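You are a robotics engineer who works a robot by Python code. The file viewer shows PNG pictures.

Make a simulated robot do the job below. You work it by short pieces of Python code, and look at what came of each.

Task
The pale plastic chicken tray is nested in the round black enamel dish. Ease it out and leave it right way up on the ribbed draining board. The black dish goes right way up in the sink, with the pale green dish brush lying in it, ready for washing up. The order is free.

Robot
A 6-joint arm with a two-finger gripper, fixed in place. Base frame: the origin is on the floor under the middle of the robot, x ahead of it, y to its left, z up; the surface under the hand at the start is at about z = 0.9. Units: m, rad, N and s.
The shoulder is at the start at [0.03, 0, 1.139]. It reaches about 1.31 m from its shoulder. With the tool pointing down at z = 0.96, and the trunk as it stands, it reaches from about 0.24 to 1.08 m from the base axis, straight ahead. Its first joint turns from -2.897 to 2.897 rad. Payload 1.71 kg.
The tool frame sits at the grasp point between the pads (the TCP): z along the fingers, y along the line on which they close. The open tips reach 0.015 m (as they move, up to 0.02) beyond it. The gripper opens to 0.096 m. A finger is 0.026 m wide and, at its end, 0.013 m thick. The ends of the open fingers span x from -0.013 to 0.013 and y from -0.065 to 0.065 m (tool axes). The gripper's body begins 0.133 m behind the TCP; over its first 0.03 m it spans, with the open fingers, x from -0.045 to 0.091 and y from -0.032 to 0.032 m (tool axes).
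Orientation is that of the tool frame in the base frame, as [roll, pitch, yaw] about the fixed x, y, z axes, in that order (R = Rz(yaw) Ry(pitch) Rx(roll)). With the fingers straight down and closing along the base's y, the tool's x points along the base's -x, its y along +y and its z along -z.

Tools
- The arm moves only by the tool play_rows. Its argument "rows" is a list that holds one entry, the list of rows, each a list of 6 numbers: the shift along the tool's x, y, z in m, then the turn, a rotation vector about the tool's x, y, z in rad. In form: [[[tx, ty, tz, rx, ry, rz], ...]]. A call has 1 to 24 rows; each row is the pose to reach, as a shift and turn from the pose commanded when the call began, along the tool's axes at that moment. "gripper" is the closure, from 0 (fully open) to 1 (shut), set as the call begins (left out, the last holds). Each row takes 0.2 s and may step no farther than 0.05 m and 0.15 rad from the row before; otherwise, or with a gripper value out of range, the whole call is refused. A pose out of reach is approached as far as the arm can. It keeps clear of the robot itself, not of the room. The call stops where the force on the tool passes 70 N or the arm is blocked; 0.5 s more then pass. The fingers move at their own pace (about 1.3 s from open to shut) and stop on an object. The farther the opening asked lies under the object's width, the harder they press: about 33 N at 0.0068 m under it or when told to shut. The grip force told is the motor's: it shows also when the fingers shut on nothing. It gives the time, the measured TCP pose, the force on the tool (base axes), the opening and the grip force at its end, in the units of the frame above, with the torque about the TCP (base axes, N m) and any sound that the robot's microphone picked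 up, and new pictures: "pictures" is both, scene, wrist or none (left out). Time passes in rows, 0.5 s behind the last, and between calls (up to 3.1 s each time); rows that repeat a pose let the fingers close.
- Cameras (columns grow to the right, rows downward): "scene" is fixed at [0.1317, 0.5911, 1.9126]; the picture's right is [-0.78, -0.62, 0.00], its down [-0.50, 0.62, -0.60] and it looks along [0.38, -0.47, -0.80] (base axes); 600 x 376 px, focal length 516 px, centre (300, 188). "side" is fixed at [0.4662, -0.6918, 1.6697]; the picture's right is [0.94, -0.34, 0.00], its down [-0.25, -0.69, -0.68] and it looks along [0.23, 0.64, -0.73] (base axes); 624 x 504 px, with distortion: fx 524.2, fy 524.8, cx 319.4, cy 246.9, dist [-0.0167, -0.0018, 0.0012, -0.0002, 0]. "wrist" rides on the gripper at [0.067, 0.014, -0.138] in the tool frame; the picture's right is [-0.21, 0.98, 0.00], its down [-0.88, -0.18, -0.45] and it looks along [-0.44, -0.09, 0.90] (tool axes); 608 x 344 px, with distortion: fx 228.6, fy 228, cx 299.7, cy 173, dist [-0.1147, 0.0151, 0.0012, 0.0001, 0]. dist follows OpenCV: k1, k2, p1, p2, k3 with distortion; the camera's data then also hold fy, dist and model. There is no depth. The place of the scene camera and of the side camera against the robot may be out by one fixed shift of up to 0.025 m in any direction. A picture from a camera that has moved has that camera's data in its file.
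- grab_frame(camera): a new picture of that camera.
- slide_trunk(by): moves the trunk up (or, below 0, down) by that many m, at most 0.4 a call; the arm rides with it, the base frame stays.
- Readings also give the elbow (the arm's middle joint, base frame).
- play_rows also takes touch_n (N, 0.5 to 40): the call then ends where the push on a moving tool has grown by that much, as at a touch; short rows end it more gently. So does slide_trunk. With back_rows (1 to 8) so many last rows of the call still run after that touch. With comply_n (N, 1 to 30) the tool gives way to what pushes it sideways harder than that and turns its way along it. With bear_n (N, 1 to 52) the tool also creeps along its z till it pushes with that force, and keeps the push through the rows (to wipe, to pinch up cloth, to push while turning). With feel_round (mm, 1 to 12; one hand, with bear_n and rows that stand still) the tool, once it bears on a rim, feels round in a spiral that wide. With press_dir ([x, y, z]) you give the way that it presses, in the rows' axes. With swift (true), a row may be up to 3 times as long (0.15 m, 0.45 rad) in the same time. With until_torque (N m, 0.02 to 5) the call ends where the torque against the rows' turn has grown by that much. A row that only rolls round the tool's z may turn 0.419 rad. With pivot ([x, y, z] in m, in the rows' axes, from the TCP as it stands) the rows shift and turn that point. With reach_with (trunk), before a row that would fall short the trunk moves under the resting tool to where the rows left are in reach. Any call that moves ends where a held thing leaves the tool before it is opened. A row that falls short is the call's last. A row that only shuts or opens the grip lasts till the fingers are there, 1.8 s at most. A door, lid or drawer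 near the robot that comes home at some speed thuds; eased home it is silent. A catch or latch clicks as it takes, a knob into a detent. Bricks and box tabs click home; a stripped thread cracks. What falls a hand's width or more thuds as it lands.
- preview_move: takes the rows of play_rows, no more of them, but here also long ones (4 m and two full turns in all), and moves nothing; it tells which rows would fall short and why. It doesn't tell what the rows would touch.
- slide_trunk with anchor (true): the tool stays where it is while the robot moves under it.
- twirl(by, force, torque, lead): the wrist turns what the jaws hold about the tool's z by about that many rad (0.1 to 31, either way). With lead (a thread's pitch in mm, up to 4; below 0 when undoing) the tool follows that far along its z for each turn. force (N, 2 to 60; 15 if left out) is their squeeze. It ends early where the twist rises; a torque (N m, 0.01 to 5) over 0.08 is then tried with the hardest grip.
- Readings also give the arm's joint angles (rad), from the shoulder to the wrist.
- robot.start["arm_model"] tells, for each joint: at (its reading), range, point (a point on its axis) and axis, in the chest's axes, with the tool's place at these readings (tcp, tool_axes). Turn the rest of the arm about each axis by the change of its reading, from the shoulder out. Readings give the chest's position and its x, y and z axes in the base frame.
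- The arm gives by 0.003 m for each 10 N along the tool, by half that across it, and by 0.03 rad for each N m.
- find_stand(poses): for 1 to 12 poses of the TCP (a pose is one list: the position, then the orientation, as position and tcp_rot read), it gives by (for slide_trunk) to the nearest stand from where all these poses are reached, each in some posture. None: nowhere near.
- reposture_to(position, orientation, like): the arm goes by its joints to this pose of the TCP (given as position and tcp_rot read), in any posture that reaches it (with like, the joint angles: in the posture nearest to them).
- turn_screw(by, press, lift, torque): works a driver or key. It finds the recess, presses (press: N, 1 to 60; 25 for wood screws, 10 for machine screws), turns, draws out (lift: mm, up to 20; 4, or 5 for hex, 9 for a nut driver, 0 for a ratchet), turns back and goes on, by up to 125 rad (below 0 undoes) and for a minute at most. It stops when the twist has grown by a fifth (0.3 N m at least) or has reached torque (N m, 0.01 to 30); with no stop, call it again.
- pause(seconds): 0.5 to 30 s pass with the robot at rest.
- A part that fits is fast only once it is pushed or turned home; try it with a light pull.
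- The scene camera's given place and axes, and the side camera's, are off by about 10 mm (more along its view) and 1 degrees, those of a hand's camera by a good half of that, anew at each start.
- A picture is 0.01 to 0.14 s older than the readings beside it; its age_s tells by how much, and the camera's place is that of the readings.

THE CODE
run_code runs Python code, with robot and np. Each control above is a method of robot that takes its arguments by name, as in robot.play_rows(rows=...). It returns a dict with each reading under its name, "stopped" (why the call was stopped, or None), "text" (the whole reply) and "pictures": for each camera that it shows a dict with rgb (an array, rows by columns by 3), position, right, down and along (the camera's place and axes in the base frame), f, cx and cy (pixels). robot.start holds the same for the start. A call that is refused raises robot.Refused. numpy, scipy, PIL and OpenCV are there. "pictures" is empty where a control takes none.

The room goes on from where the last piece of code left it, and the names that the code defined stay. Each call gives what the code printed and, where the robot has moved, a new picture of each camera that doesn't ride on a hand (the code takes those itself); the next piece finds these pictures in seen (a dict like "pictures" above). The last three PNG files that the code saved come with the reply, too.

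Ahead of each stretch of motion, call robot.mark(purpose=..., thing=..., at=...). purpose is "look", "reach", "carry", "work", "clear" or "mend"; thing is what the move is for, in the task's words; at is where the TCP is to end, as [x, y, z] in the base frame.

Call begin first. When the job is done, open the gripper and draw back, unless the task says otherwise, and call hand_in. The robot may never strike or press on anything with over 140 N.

Request:
begin()

```text
The code runs in /workdir/runs/start0.
time: 0.0
position: [0.4767, -0.0668, 1.1868]
tcp_rot: [3.14, -0.003, -3.141]
wrist_force: [-0.3, 0.0, 0.4]
ft_torque: [0.05, -0.02, -0.04]
grip_width: 0.0962
finger_force: 0.0
joint angles: [0.159, -0.19, 0.0, 1.977, 0.002, 1.557, -0.159]
elbow: [-0.063, 0.0176, 1.6272]
trunk travel left (down, up): [-0.306, 0.084]
chest position: [0.0172, -0.0008, 1.1382]
chest axes: [[0.9999, -0.0002, -0.0156], [0.0002, 1.0, 0.0], [0.0156, 0.0, 0.9999]]
at 0 s; pictures: scene, side
```

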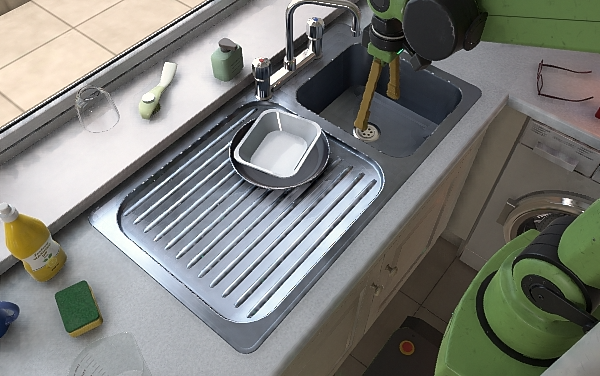

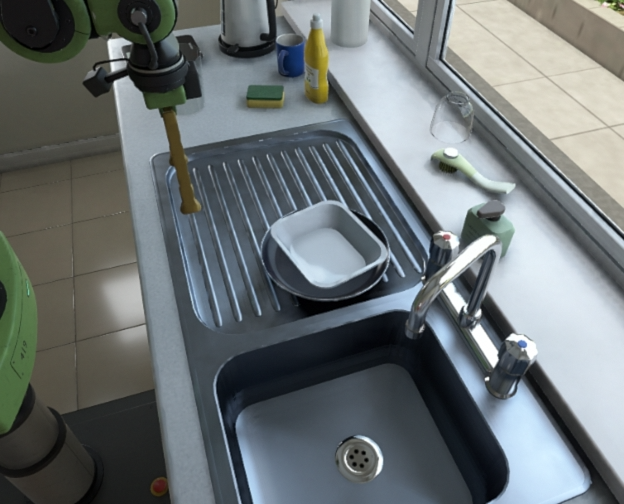

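```python
import cv2, os
from PIL import Image
s=robot.start
print(s.keys())
for k,v in s.items():
    if k not in('pictures',): print(k,v)
for c,p in s['pictures'].items():
    print(c,{k:v for k,v in p.items() if k!='rgb'})
w=robot.grab_frame(camera='wrist')
print(w['text'])
for c,p in w['pictures'].items():
    print(c,{k:v for k,v in p.items() if k!='rgb'})
def save(p,name,box=None,sc=2):
    im=Image.fromarray(p['rgb'] if isinstance(p,dict) else p)
    if box: im=im.crop(box)
    im=im.resize((int(im.width*sc),int(im.height*sc)),Image.BICUBIC); im.save(name)
save(s['pictures']['scene'],'scene.png',sc=2.5)
save(s['pictures']['side'],'side.png',sc=2.5)
save(w['pictures']['wrist'],'wrist.png',sc=2.5)
```

```text
dict_keys(['stopped', 'text', 'time', 'position', 'tcp_rot', 'wrist_force', 'ft_torque', 'grip_width', 'finger_force', 'joint angles', 'elbow', 'trunk travel left (down, up)', 'chest position', 'chest axes', 'pictures', 'arm_model'])
stopped None
text time: 0.0
position: [0.4767, -0.0668, 1.1868]
tcp_rot: [3.14, -0.003, -3.141]
wrist_force: [-0.3, 0.0, 0.4]
ft_torque: [0.05, -0.02, -0.04]
grip_width: 0.0962
finger_force: 0.0
joint angles: [0.159, -0.19, 0.0, 1.977, 0.002, 1.557, -0.159]
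elbow: [-0.063, 0.0176, 1.6272]
trunk travel left (down, up): [-0.306, 0.084]
chest position: [0.0172, -0.0008, 1.1382]
chest axes: [[0.9999, -0.0002, -0.0156], [0.0002, 1.0, 0.0], [0.0156, 0.0, 0.9999]]
time 0.0
position [0.4767, -0.0668, 1.1868]
tcp_rot [3.14, -0.003, -3.141]
wrist_force [-0.3, 0.0, 0.4]
ft_torque [0.05, -0.02, -0.04]
grip_width 0.0962
finger_force 0.0
joint angles [0.159, -0.19, 0.0, 1.977, 0.002, 1.557, -0.159]
elbow [-0.063, 0.0176, 1.6272]
trunk travel left (down, up) [-0.306, 0.084]
chest position [0.0172, -0.0008, 1.1382]
chest axes [[0.9999, -0.0002, -0.0156], [0.0002, 1.0, 0.0], [0.0156, 0.0, 0.9999]]
arm_model {'at': [0.15848, -0.18954, 0.0, 1.97816, 0.00192, 1.55648, -0.15813], 'range': [[-2.86234, 2.86234], [-0.90757, 1.46608], [0.0, 0.0], [0.48869, 2.9147], [-2.86234, 2.86234], [-2.00713, 2.00713], [-3.00197, 3.00197]], 'point': [[0.015, 0.0, -0.1774], [0.0123, 0.0, 0.0006], [-0.0179, 0.0044, 0.1472], [-0.0882, 0.0148, 0.4894], [0.3324, -0.0519, 0.3133], [0.4311, -0.0677, 0.3149], [0.433, -0.0677, 0.2499]], 'axis': [[0.0156, 0.0, -0.9999], [0.0, 0.0, 0.0], [0.0, 0.0, 0.0], [0.0, 0.0, 0.0], [0.9874, -0.1578, 0.0154], [0.1577, 0.9875, 0.0044], [0.03, -0.0003, -0.9996]], 'slides': [False, False, False, False, False, False, False], 'tcp': [0.4387, -0.0678, 0.063], 'tool_axes': [[-0.9996, 0.0004, -0.03], [0.0004, 1.0, -0.0003], [0.03, -0.0003, -0.9996]]}
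scene {'position': array([0.1317, 0.5911, 1.9126]), 'right': array([-0.7817, -0.6237,  0.    ]), 'down': array([-0.4983,  0.6246, -0.6012]), 'along': array([ 0.375 , -0.47  , -0.7991]), 'f': 516.5, 'cx': 300.0, 'cy': 188.0, 'age_s': 0.107}
wrist {'position': array([ 0.4087, -0.0535,  1.3228]), 'right': array([ 0.2066,  0.9784, -0.0011]), 'down': array([ 0.8764, -0.1846,  0.4447]), 'along': array([ 0.4349, -0.0928, -0.8956]), 'f': 228.6, 'cx': 299.7, 'cy': 173.0, 'fy': 228.0, 'dist': array([-1.147e-01,  1.510e-02,  1.200e-03,  1.000e-04,  0.000e+00]), 'model': 'radial', 'age_s': 0.034}
side {'position': array([ 0.4662, -0.6918,  1.6697]), 'right': array([ 0.942 , -0.3357,  0.    ]), 'down': array([-0.2457, -0.6893, -0.6815]), 'along': array([ 0.2288,  0.642 , -0.7318]), 'f': 524.2, 'cx': 319.4, 'cy': 246.9, 'fy': 524.8, 'dist': array([-0.0167, -0.0018,  0.0012, -0.0002,  0.    ]), 'model': 'radial', 'age_s': 0.077}
taken
wrist {'position': array([ 0.4087, -0.0535,  1.3228]), 'right': array([ 0.2066,  0.9784, -0.0011]), 'down': array([ 0.8764, -0.1846,  0.4447]), 'along': array([ 0.4349, -0.0928, -0.8956]), 'f': 228.6, 'cx': 299.7, 'cy': 173.0, 'fy': 228.0, 'dist': array([-1.147e-01,  1.510e-02,  1.200e-03,  1.000e-04,  0.000e+00]), 'model': 'radial', 'age_s': 0.034}
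at 0 s; pictures: scene.png, side.png, wrist.png
```

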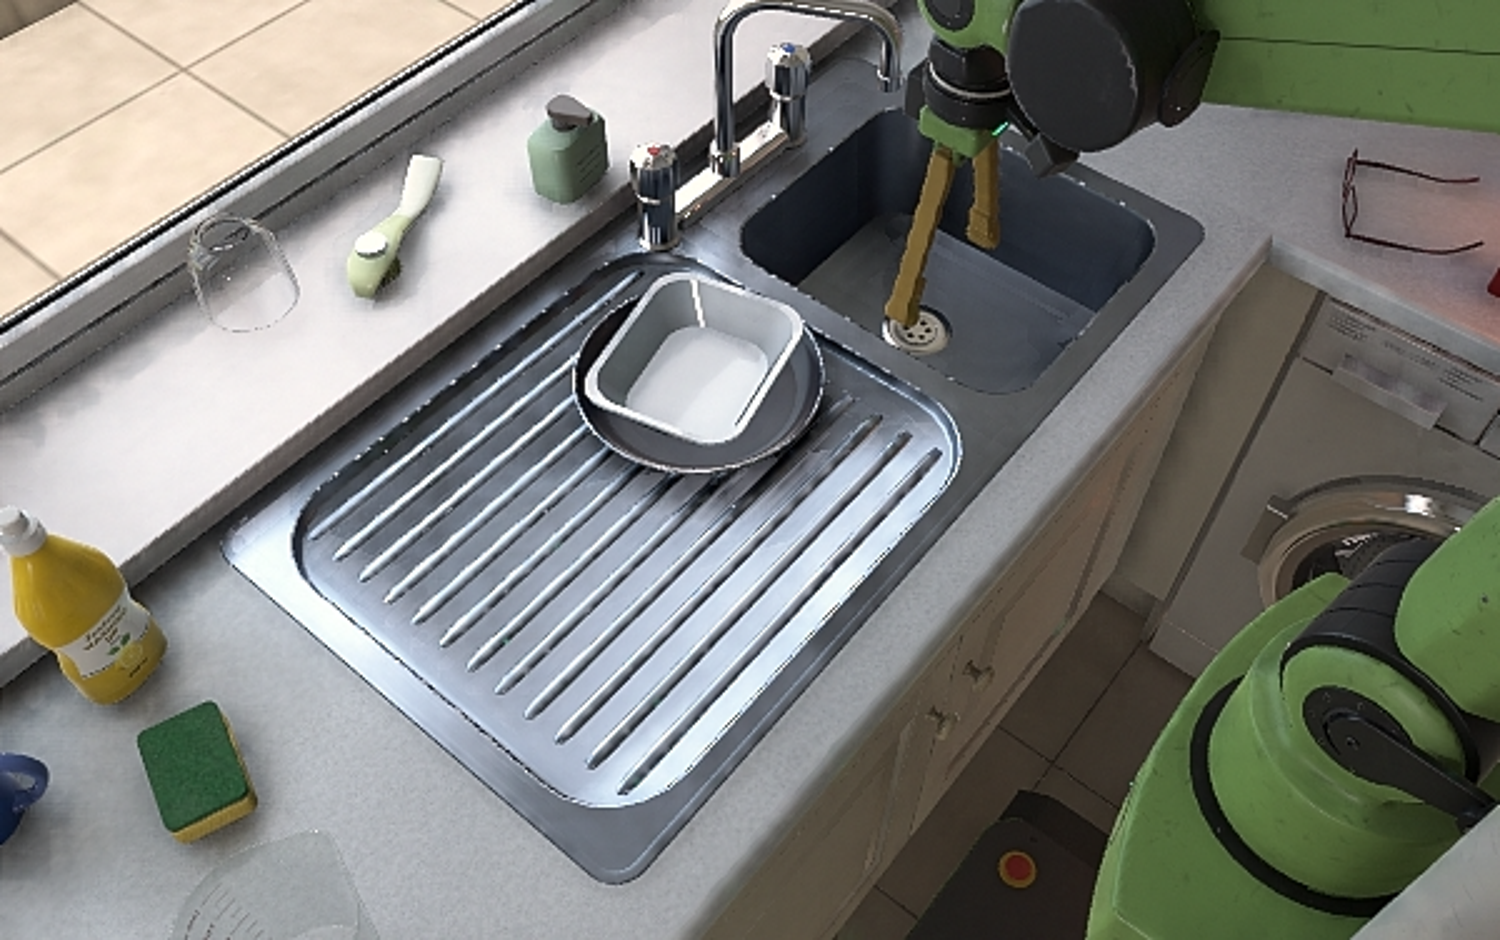

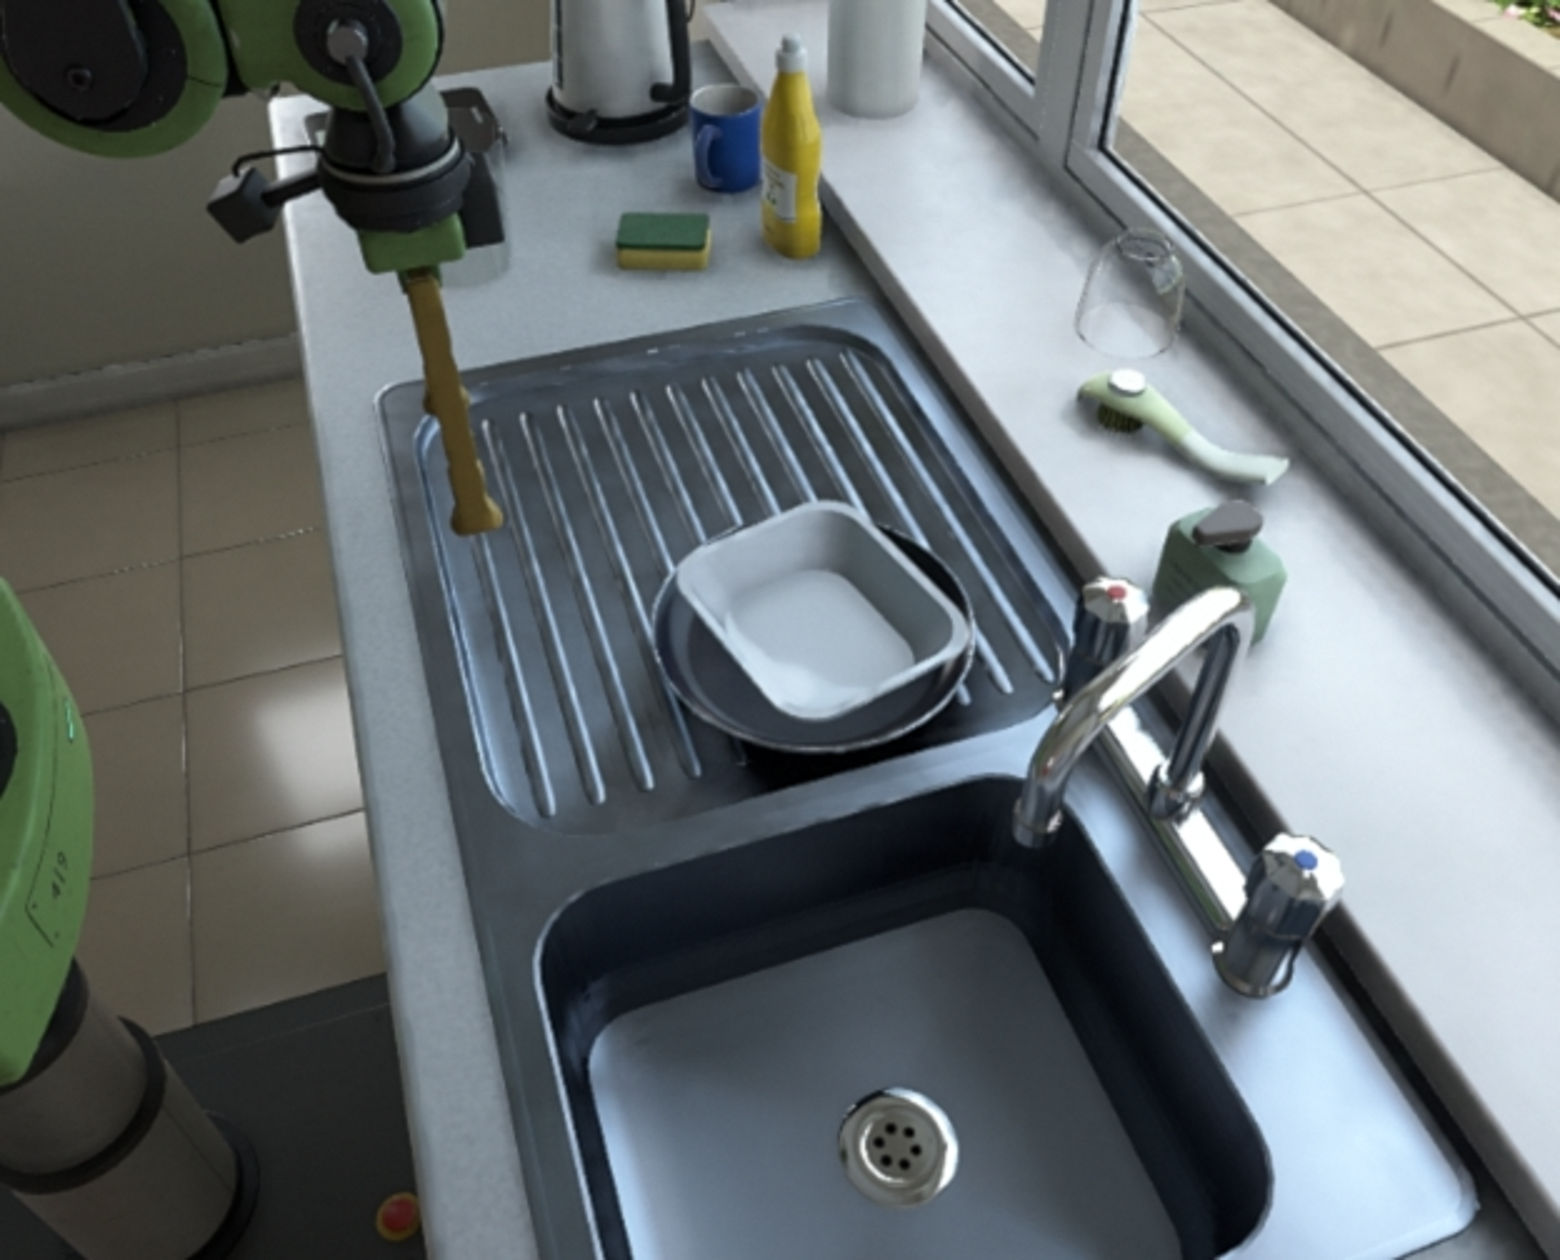

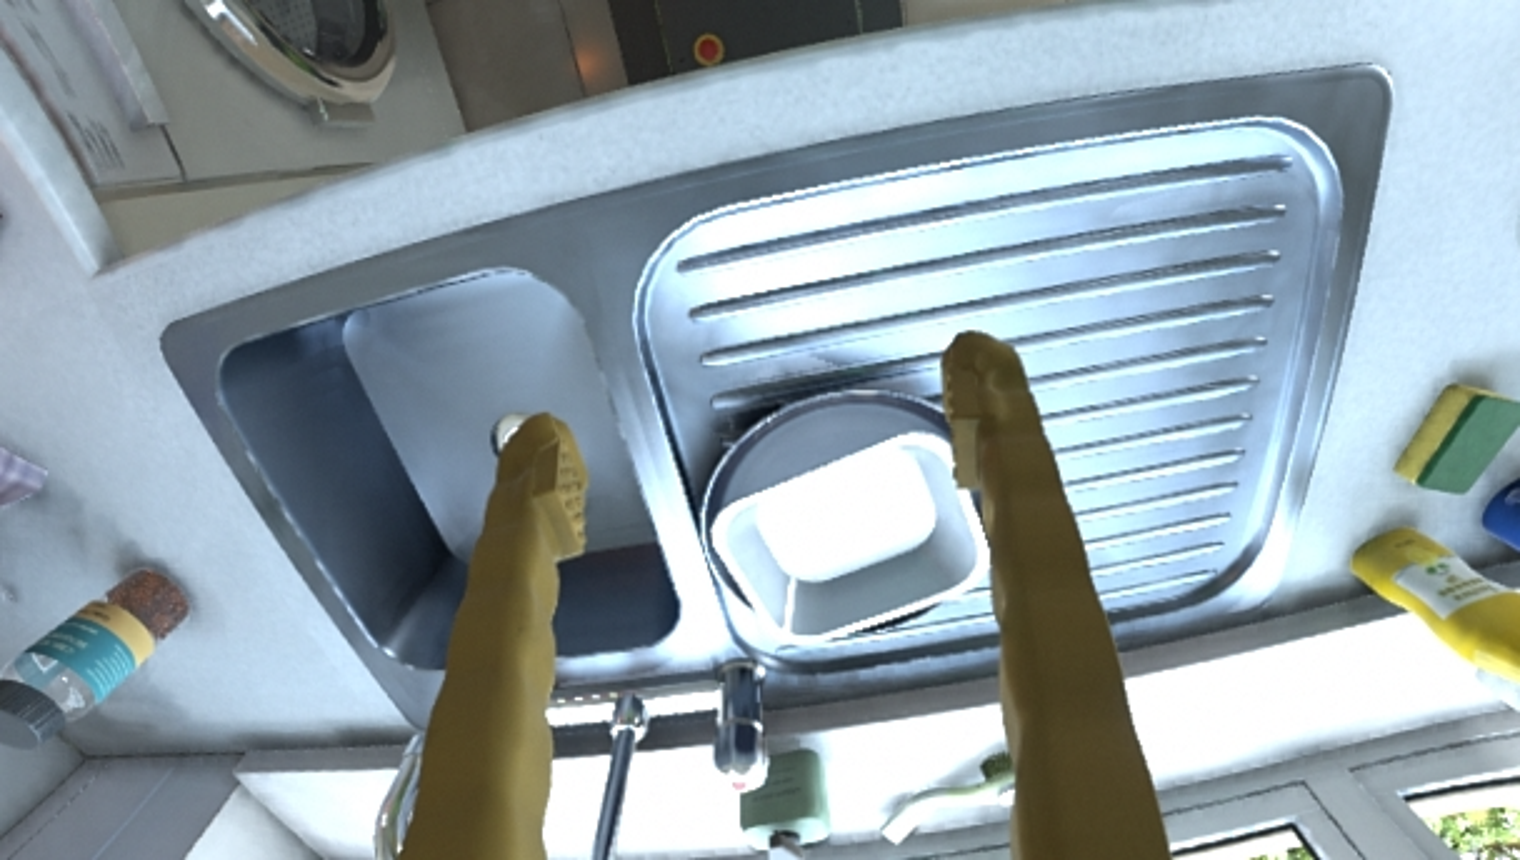

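```python
from scipy.spatial.transform import Rotation as Rot
from scipy.optimize import least_squares
from PIL import ImageDraw
P0={'scene':s['pictures']['scene'],'side':s['pictures']['side'],'wrist':w['pictures']['wrist']}
def Kof(p): return np.array([[p['f'],0,p['cx']],[0,p.get('fy',p['f']),p['cy']],[0,0,1.]])
def Rof(p):
    M=np.array([p['right'],p['down'],p['along']]).T
    U,_,Vt=np.linalg.svd(M); return U@Vt
def proj(p,X):
    X=np.atleast_2d(np.array(X,float)); Xc=(X-p['position'])@Rof(p)
    uv,_=cv2.projectPoints(Xc.reshape(-1,1,3),np.zeros(3),np.zeros(3),Kof(p),np.array(p.get('dist',np.zeros(5)),float))
    return uv.reshape(-1,2)
def ray(p,uv):
    uv=np.atleast_2d(np.array(uv,float))
    n=cv2.undistortPointsIter(uv.reshape(-1,1,2),Kof(p),np.array(p.get('dist',np.zeros(5)),float),None,None,(3,100,1e-9)).reshape(-1,2)
    d=np.c_[n,np.ones(len(n))]@Rof(p).T
    return d/np.linalg.norm(d,axis=1,keepdims=True)
def onz(p,uv,z):
    d=ray(p,uv); t=(z-p['position'][2])/d[:,2]; return p['position']+d*t[:,None]
def tri(obs):
    A=np.zeros((3,3));b=np.zeros(3)
    for p,uv in obs:
        d=ray(p,uv)[0]; M=np.eye(3)-np.outer(d,d); A+=M; b+=M@p['position']
    X=np.linalg.solve(A,b)
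    return X,[np.round(proj(p,X)[0]-uv,1) for p,uv in obs]
def zoom(p,name,box,sc,grid=10,pts=None,lines=None,gamma=1.0):
    a=p['rgb']
    if gamma!=1: a=(255*(a/255.)**gamma).astype(np.uint8)
    im=Image.fromarray(a).crop(box); im=im.resize((int(im.width*sc),int(im.height*sc)),Image.BICUBIC)
    d=ImageDraw.Draw(im)
    T=lambda u,v:((u-box[0]+.5)*sc,(v-box[1]+.5)*sc)
    if grid:
        for u in range((box[0]//grid+1)*grid,box[2],grid):
            x=T(u,0)[0]; d.line([x,0,x,8],fill=(255,0,0)); d.text((x-8,10),str(u),fill=(255,0,0))
            for v in range((box[1]//grid+1)*grid,box[3],grid):
                y=T(0,v)[1]; d.ellipse([x-1,y-1,x+1,y+1],fill=(255,0,0))
        for v in range((box[1]//grid+1)*grid,box[3],grid):
            y=T(0,v)[1]; d.line([0,y,8,y],fill=(255,0,0)); d.text((10,y-5),str(v),fill=(255,0,0))
    if pts is not None:
        for u,v in pts:
            x,y=T(u,v); d.ellipse([x-3,y-3,x+3,y+3],outline=(0,255,0))
    if lines is not None:
        cols=[(0,255,0),(255,0,255),(255,160,0),(0,200,255),(255,0,0),(255,255,0)]
        for i,L in enumerate(lines):
            d.line([T(u,v) for u,v in L],fill=cols[i%6],width=1)
    im.save(name)
zoom(P0['scene'],'a.png',(215,85,355,205),9)
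zoom(P0['side'],'b.png',(250,185,410,320),8)
zoom(P0['wrist'],'c.png',(265,140,415,275),8)
```

```text
at 0 s; pictures: a.png, b.png, c.png
```

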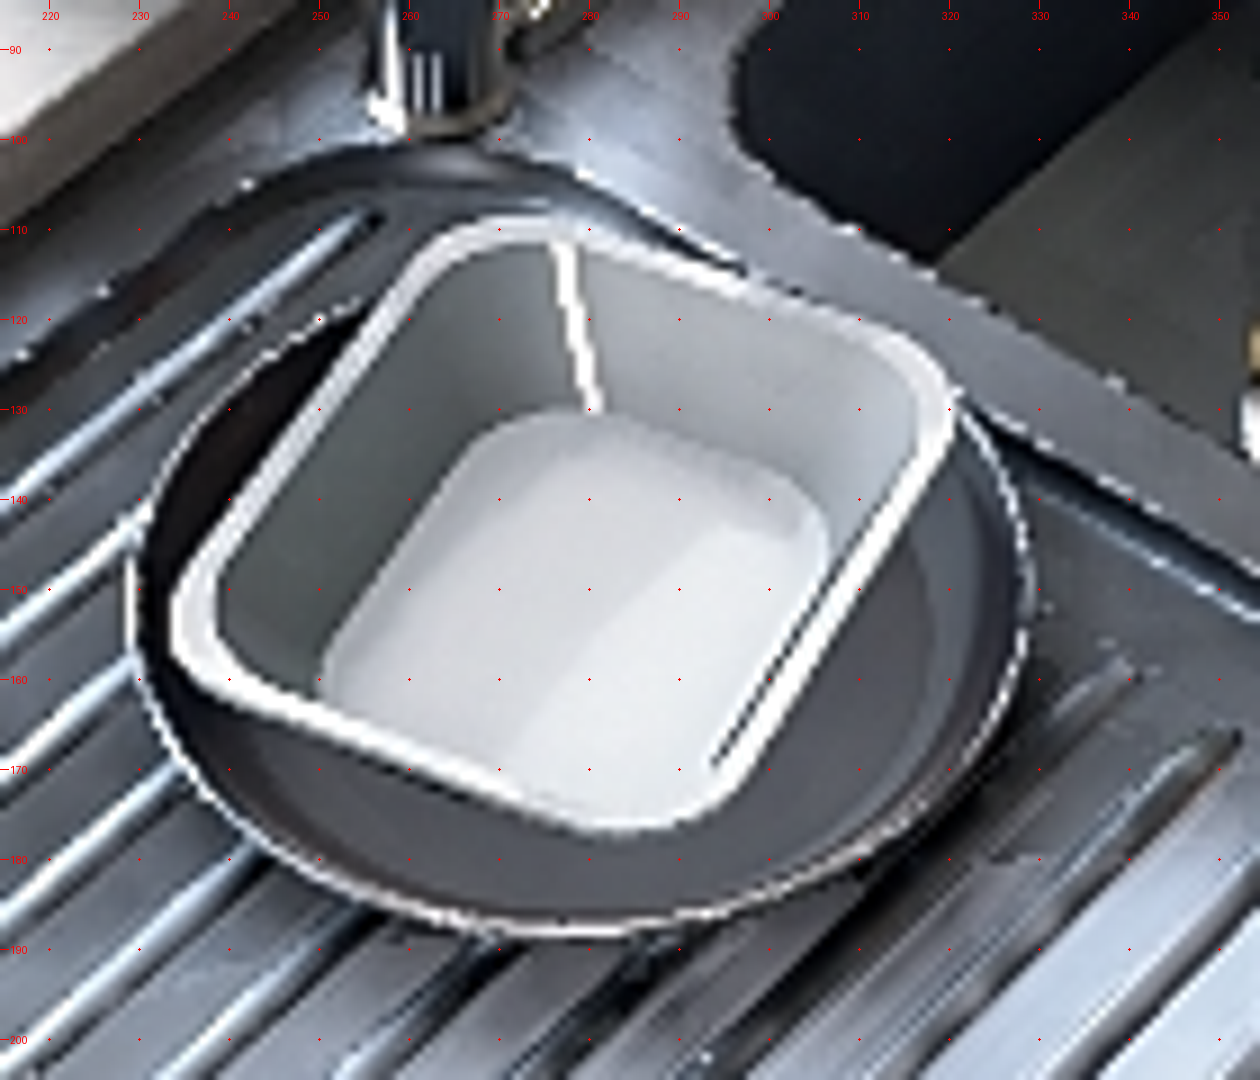

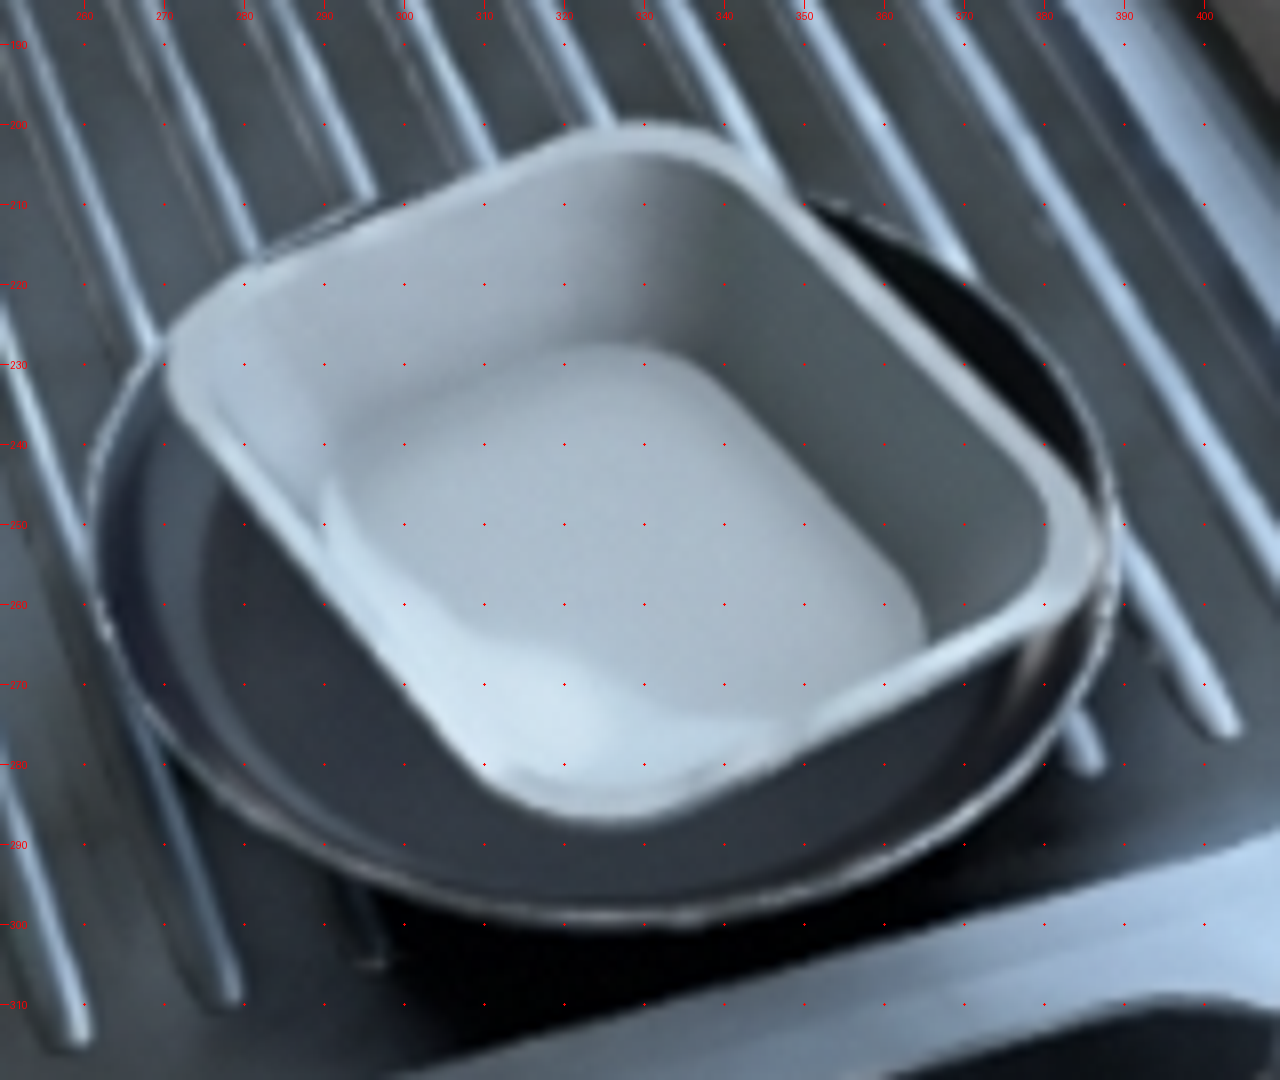

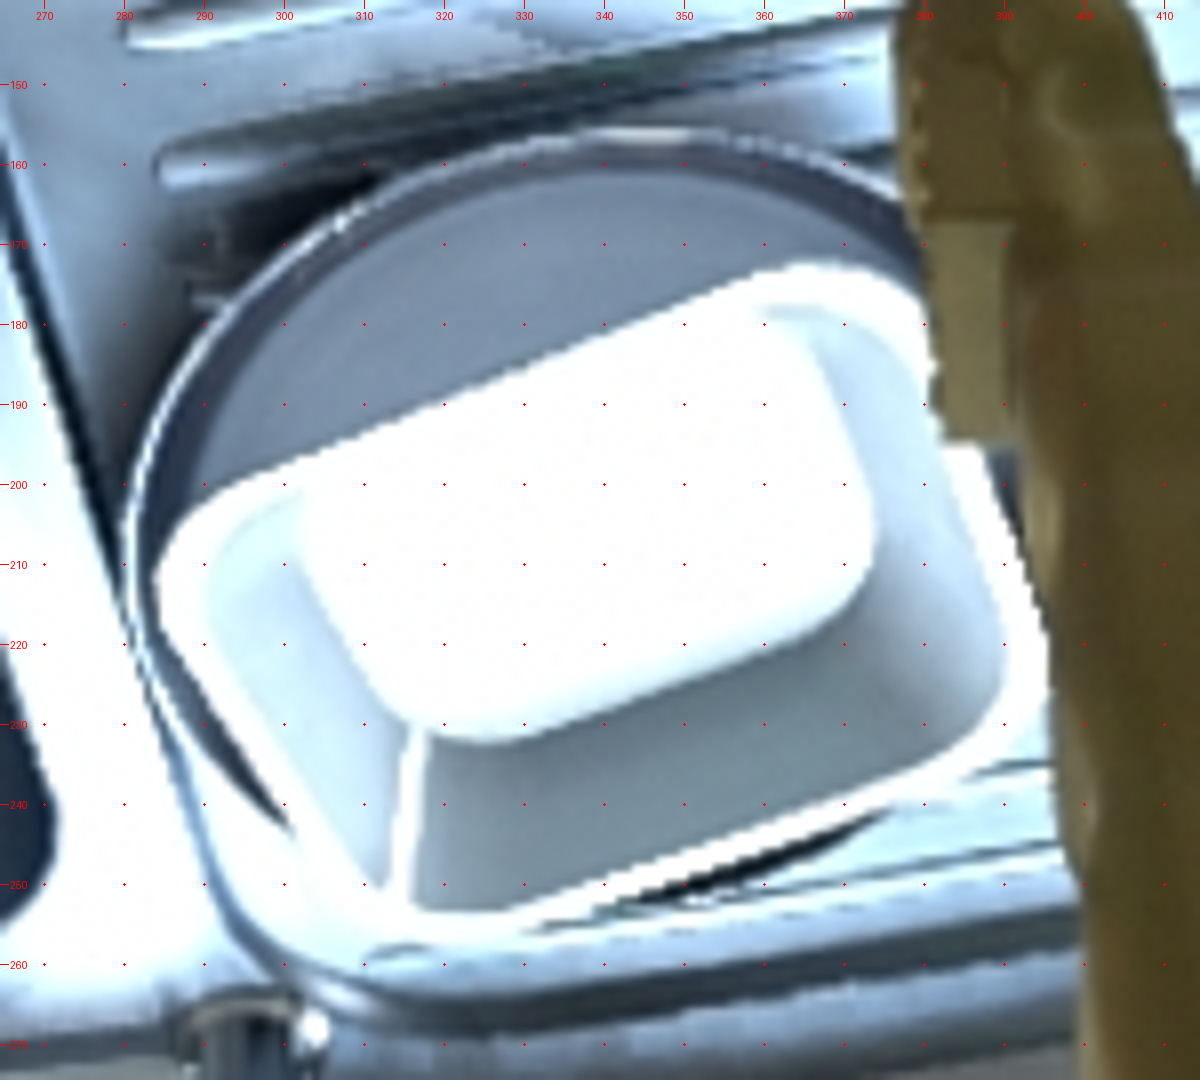

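```python
zoom(P0['scene'],'a.png',(40,190,290,360),6)
zoom(P0['scene'],'b.png',(230,0,490,200),6)
zoom(P0['side'],'c.png',(140,70,380,230),6)
```

```text
at 0 s; pictures: a.png, b.png, c.png
```

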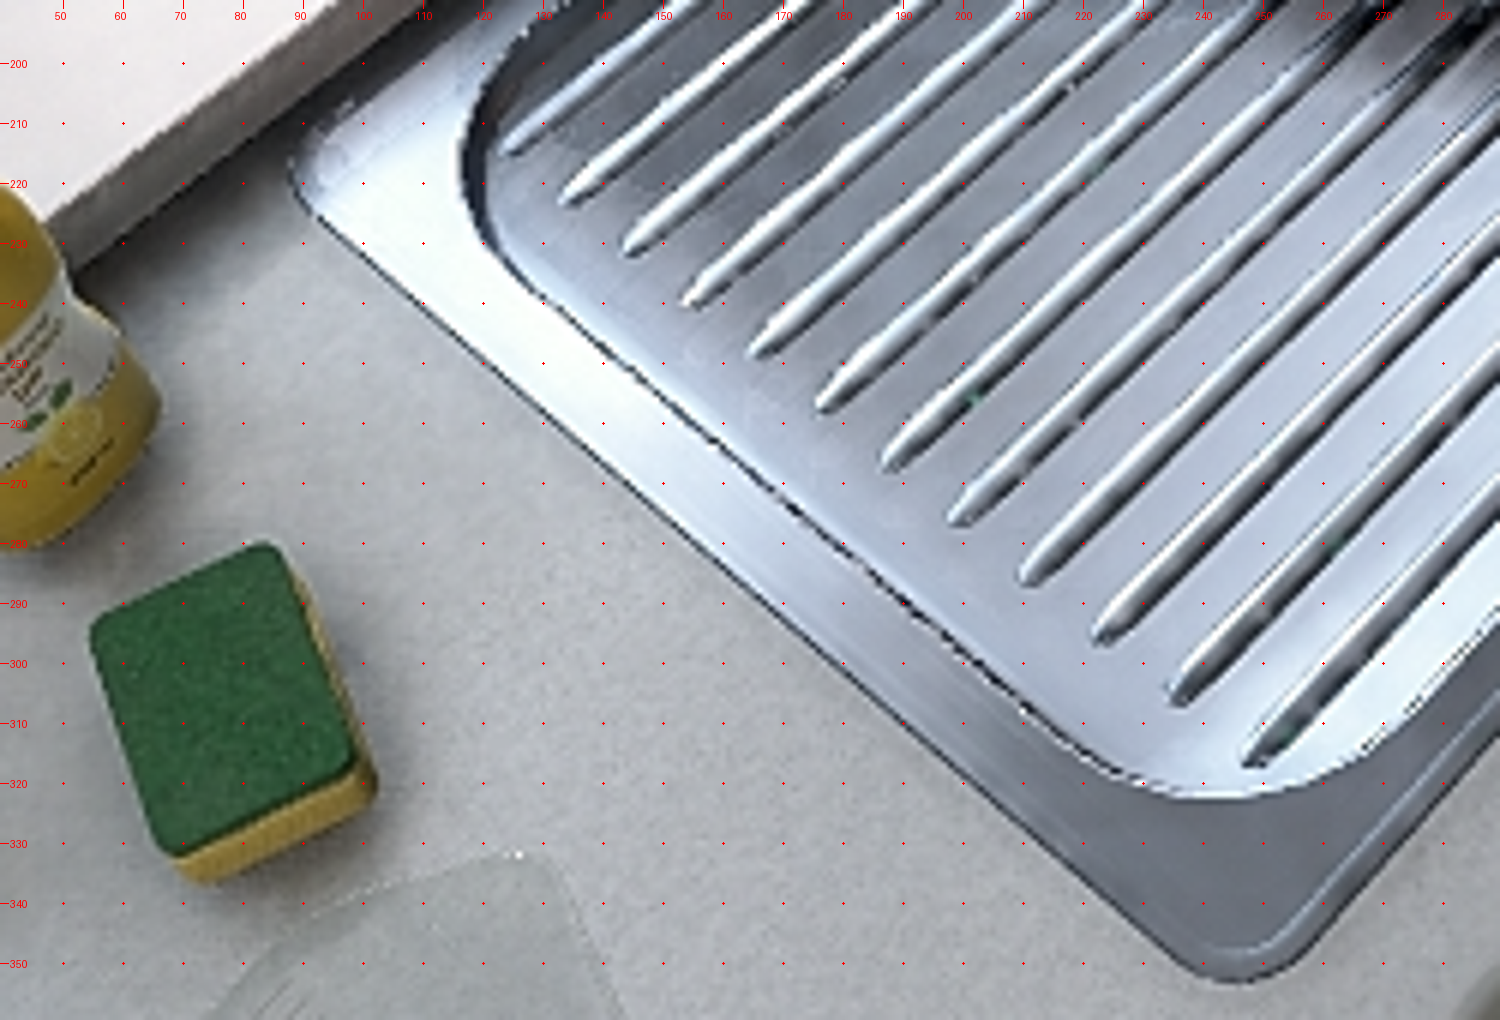

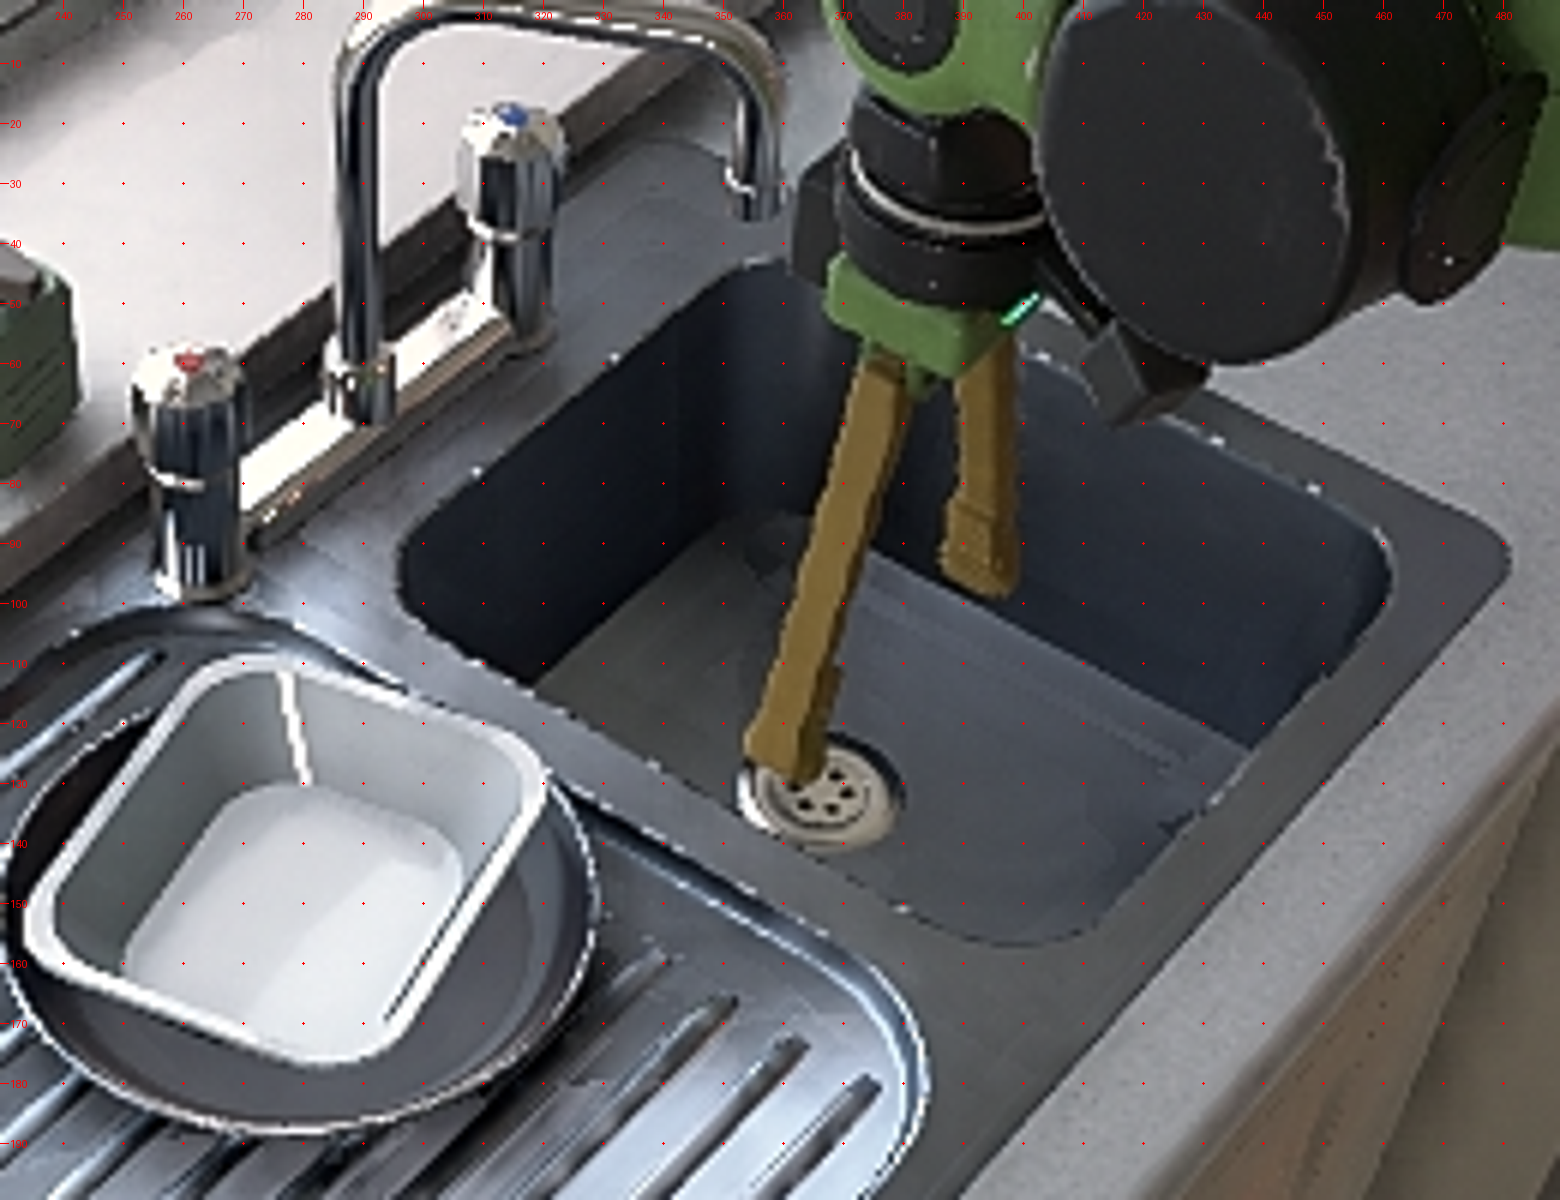

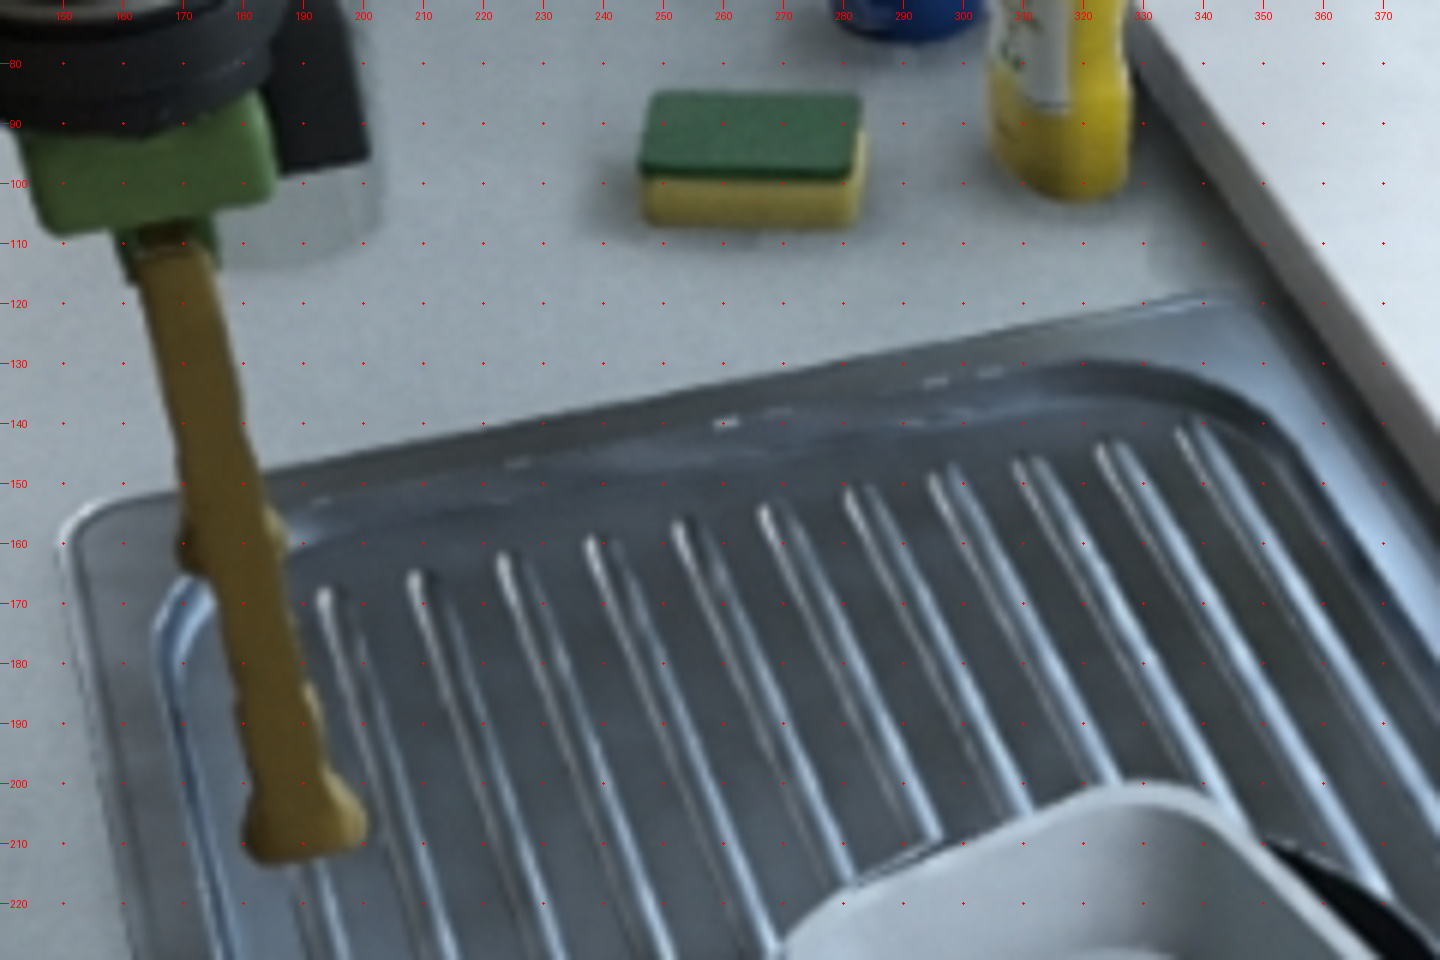

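```python
zoom(P0['side'],'a.png',(140,220,560,504),4)
zoom(P0['wrist'],'b.png',(420,10,608,250),6)
zoom(P0['wrist'],'c.png',(180,0,340,330),4.5)
```

```text
at 0 s; pictures: a.png, b.png, c.png
```

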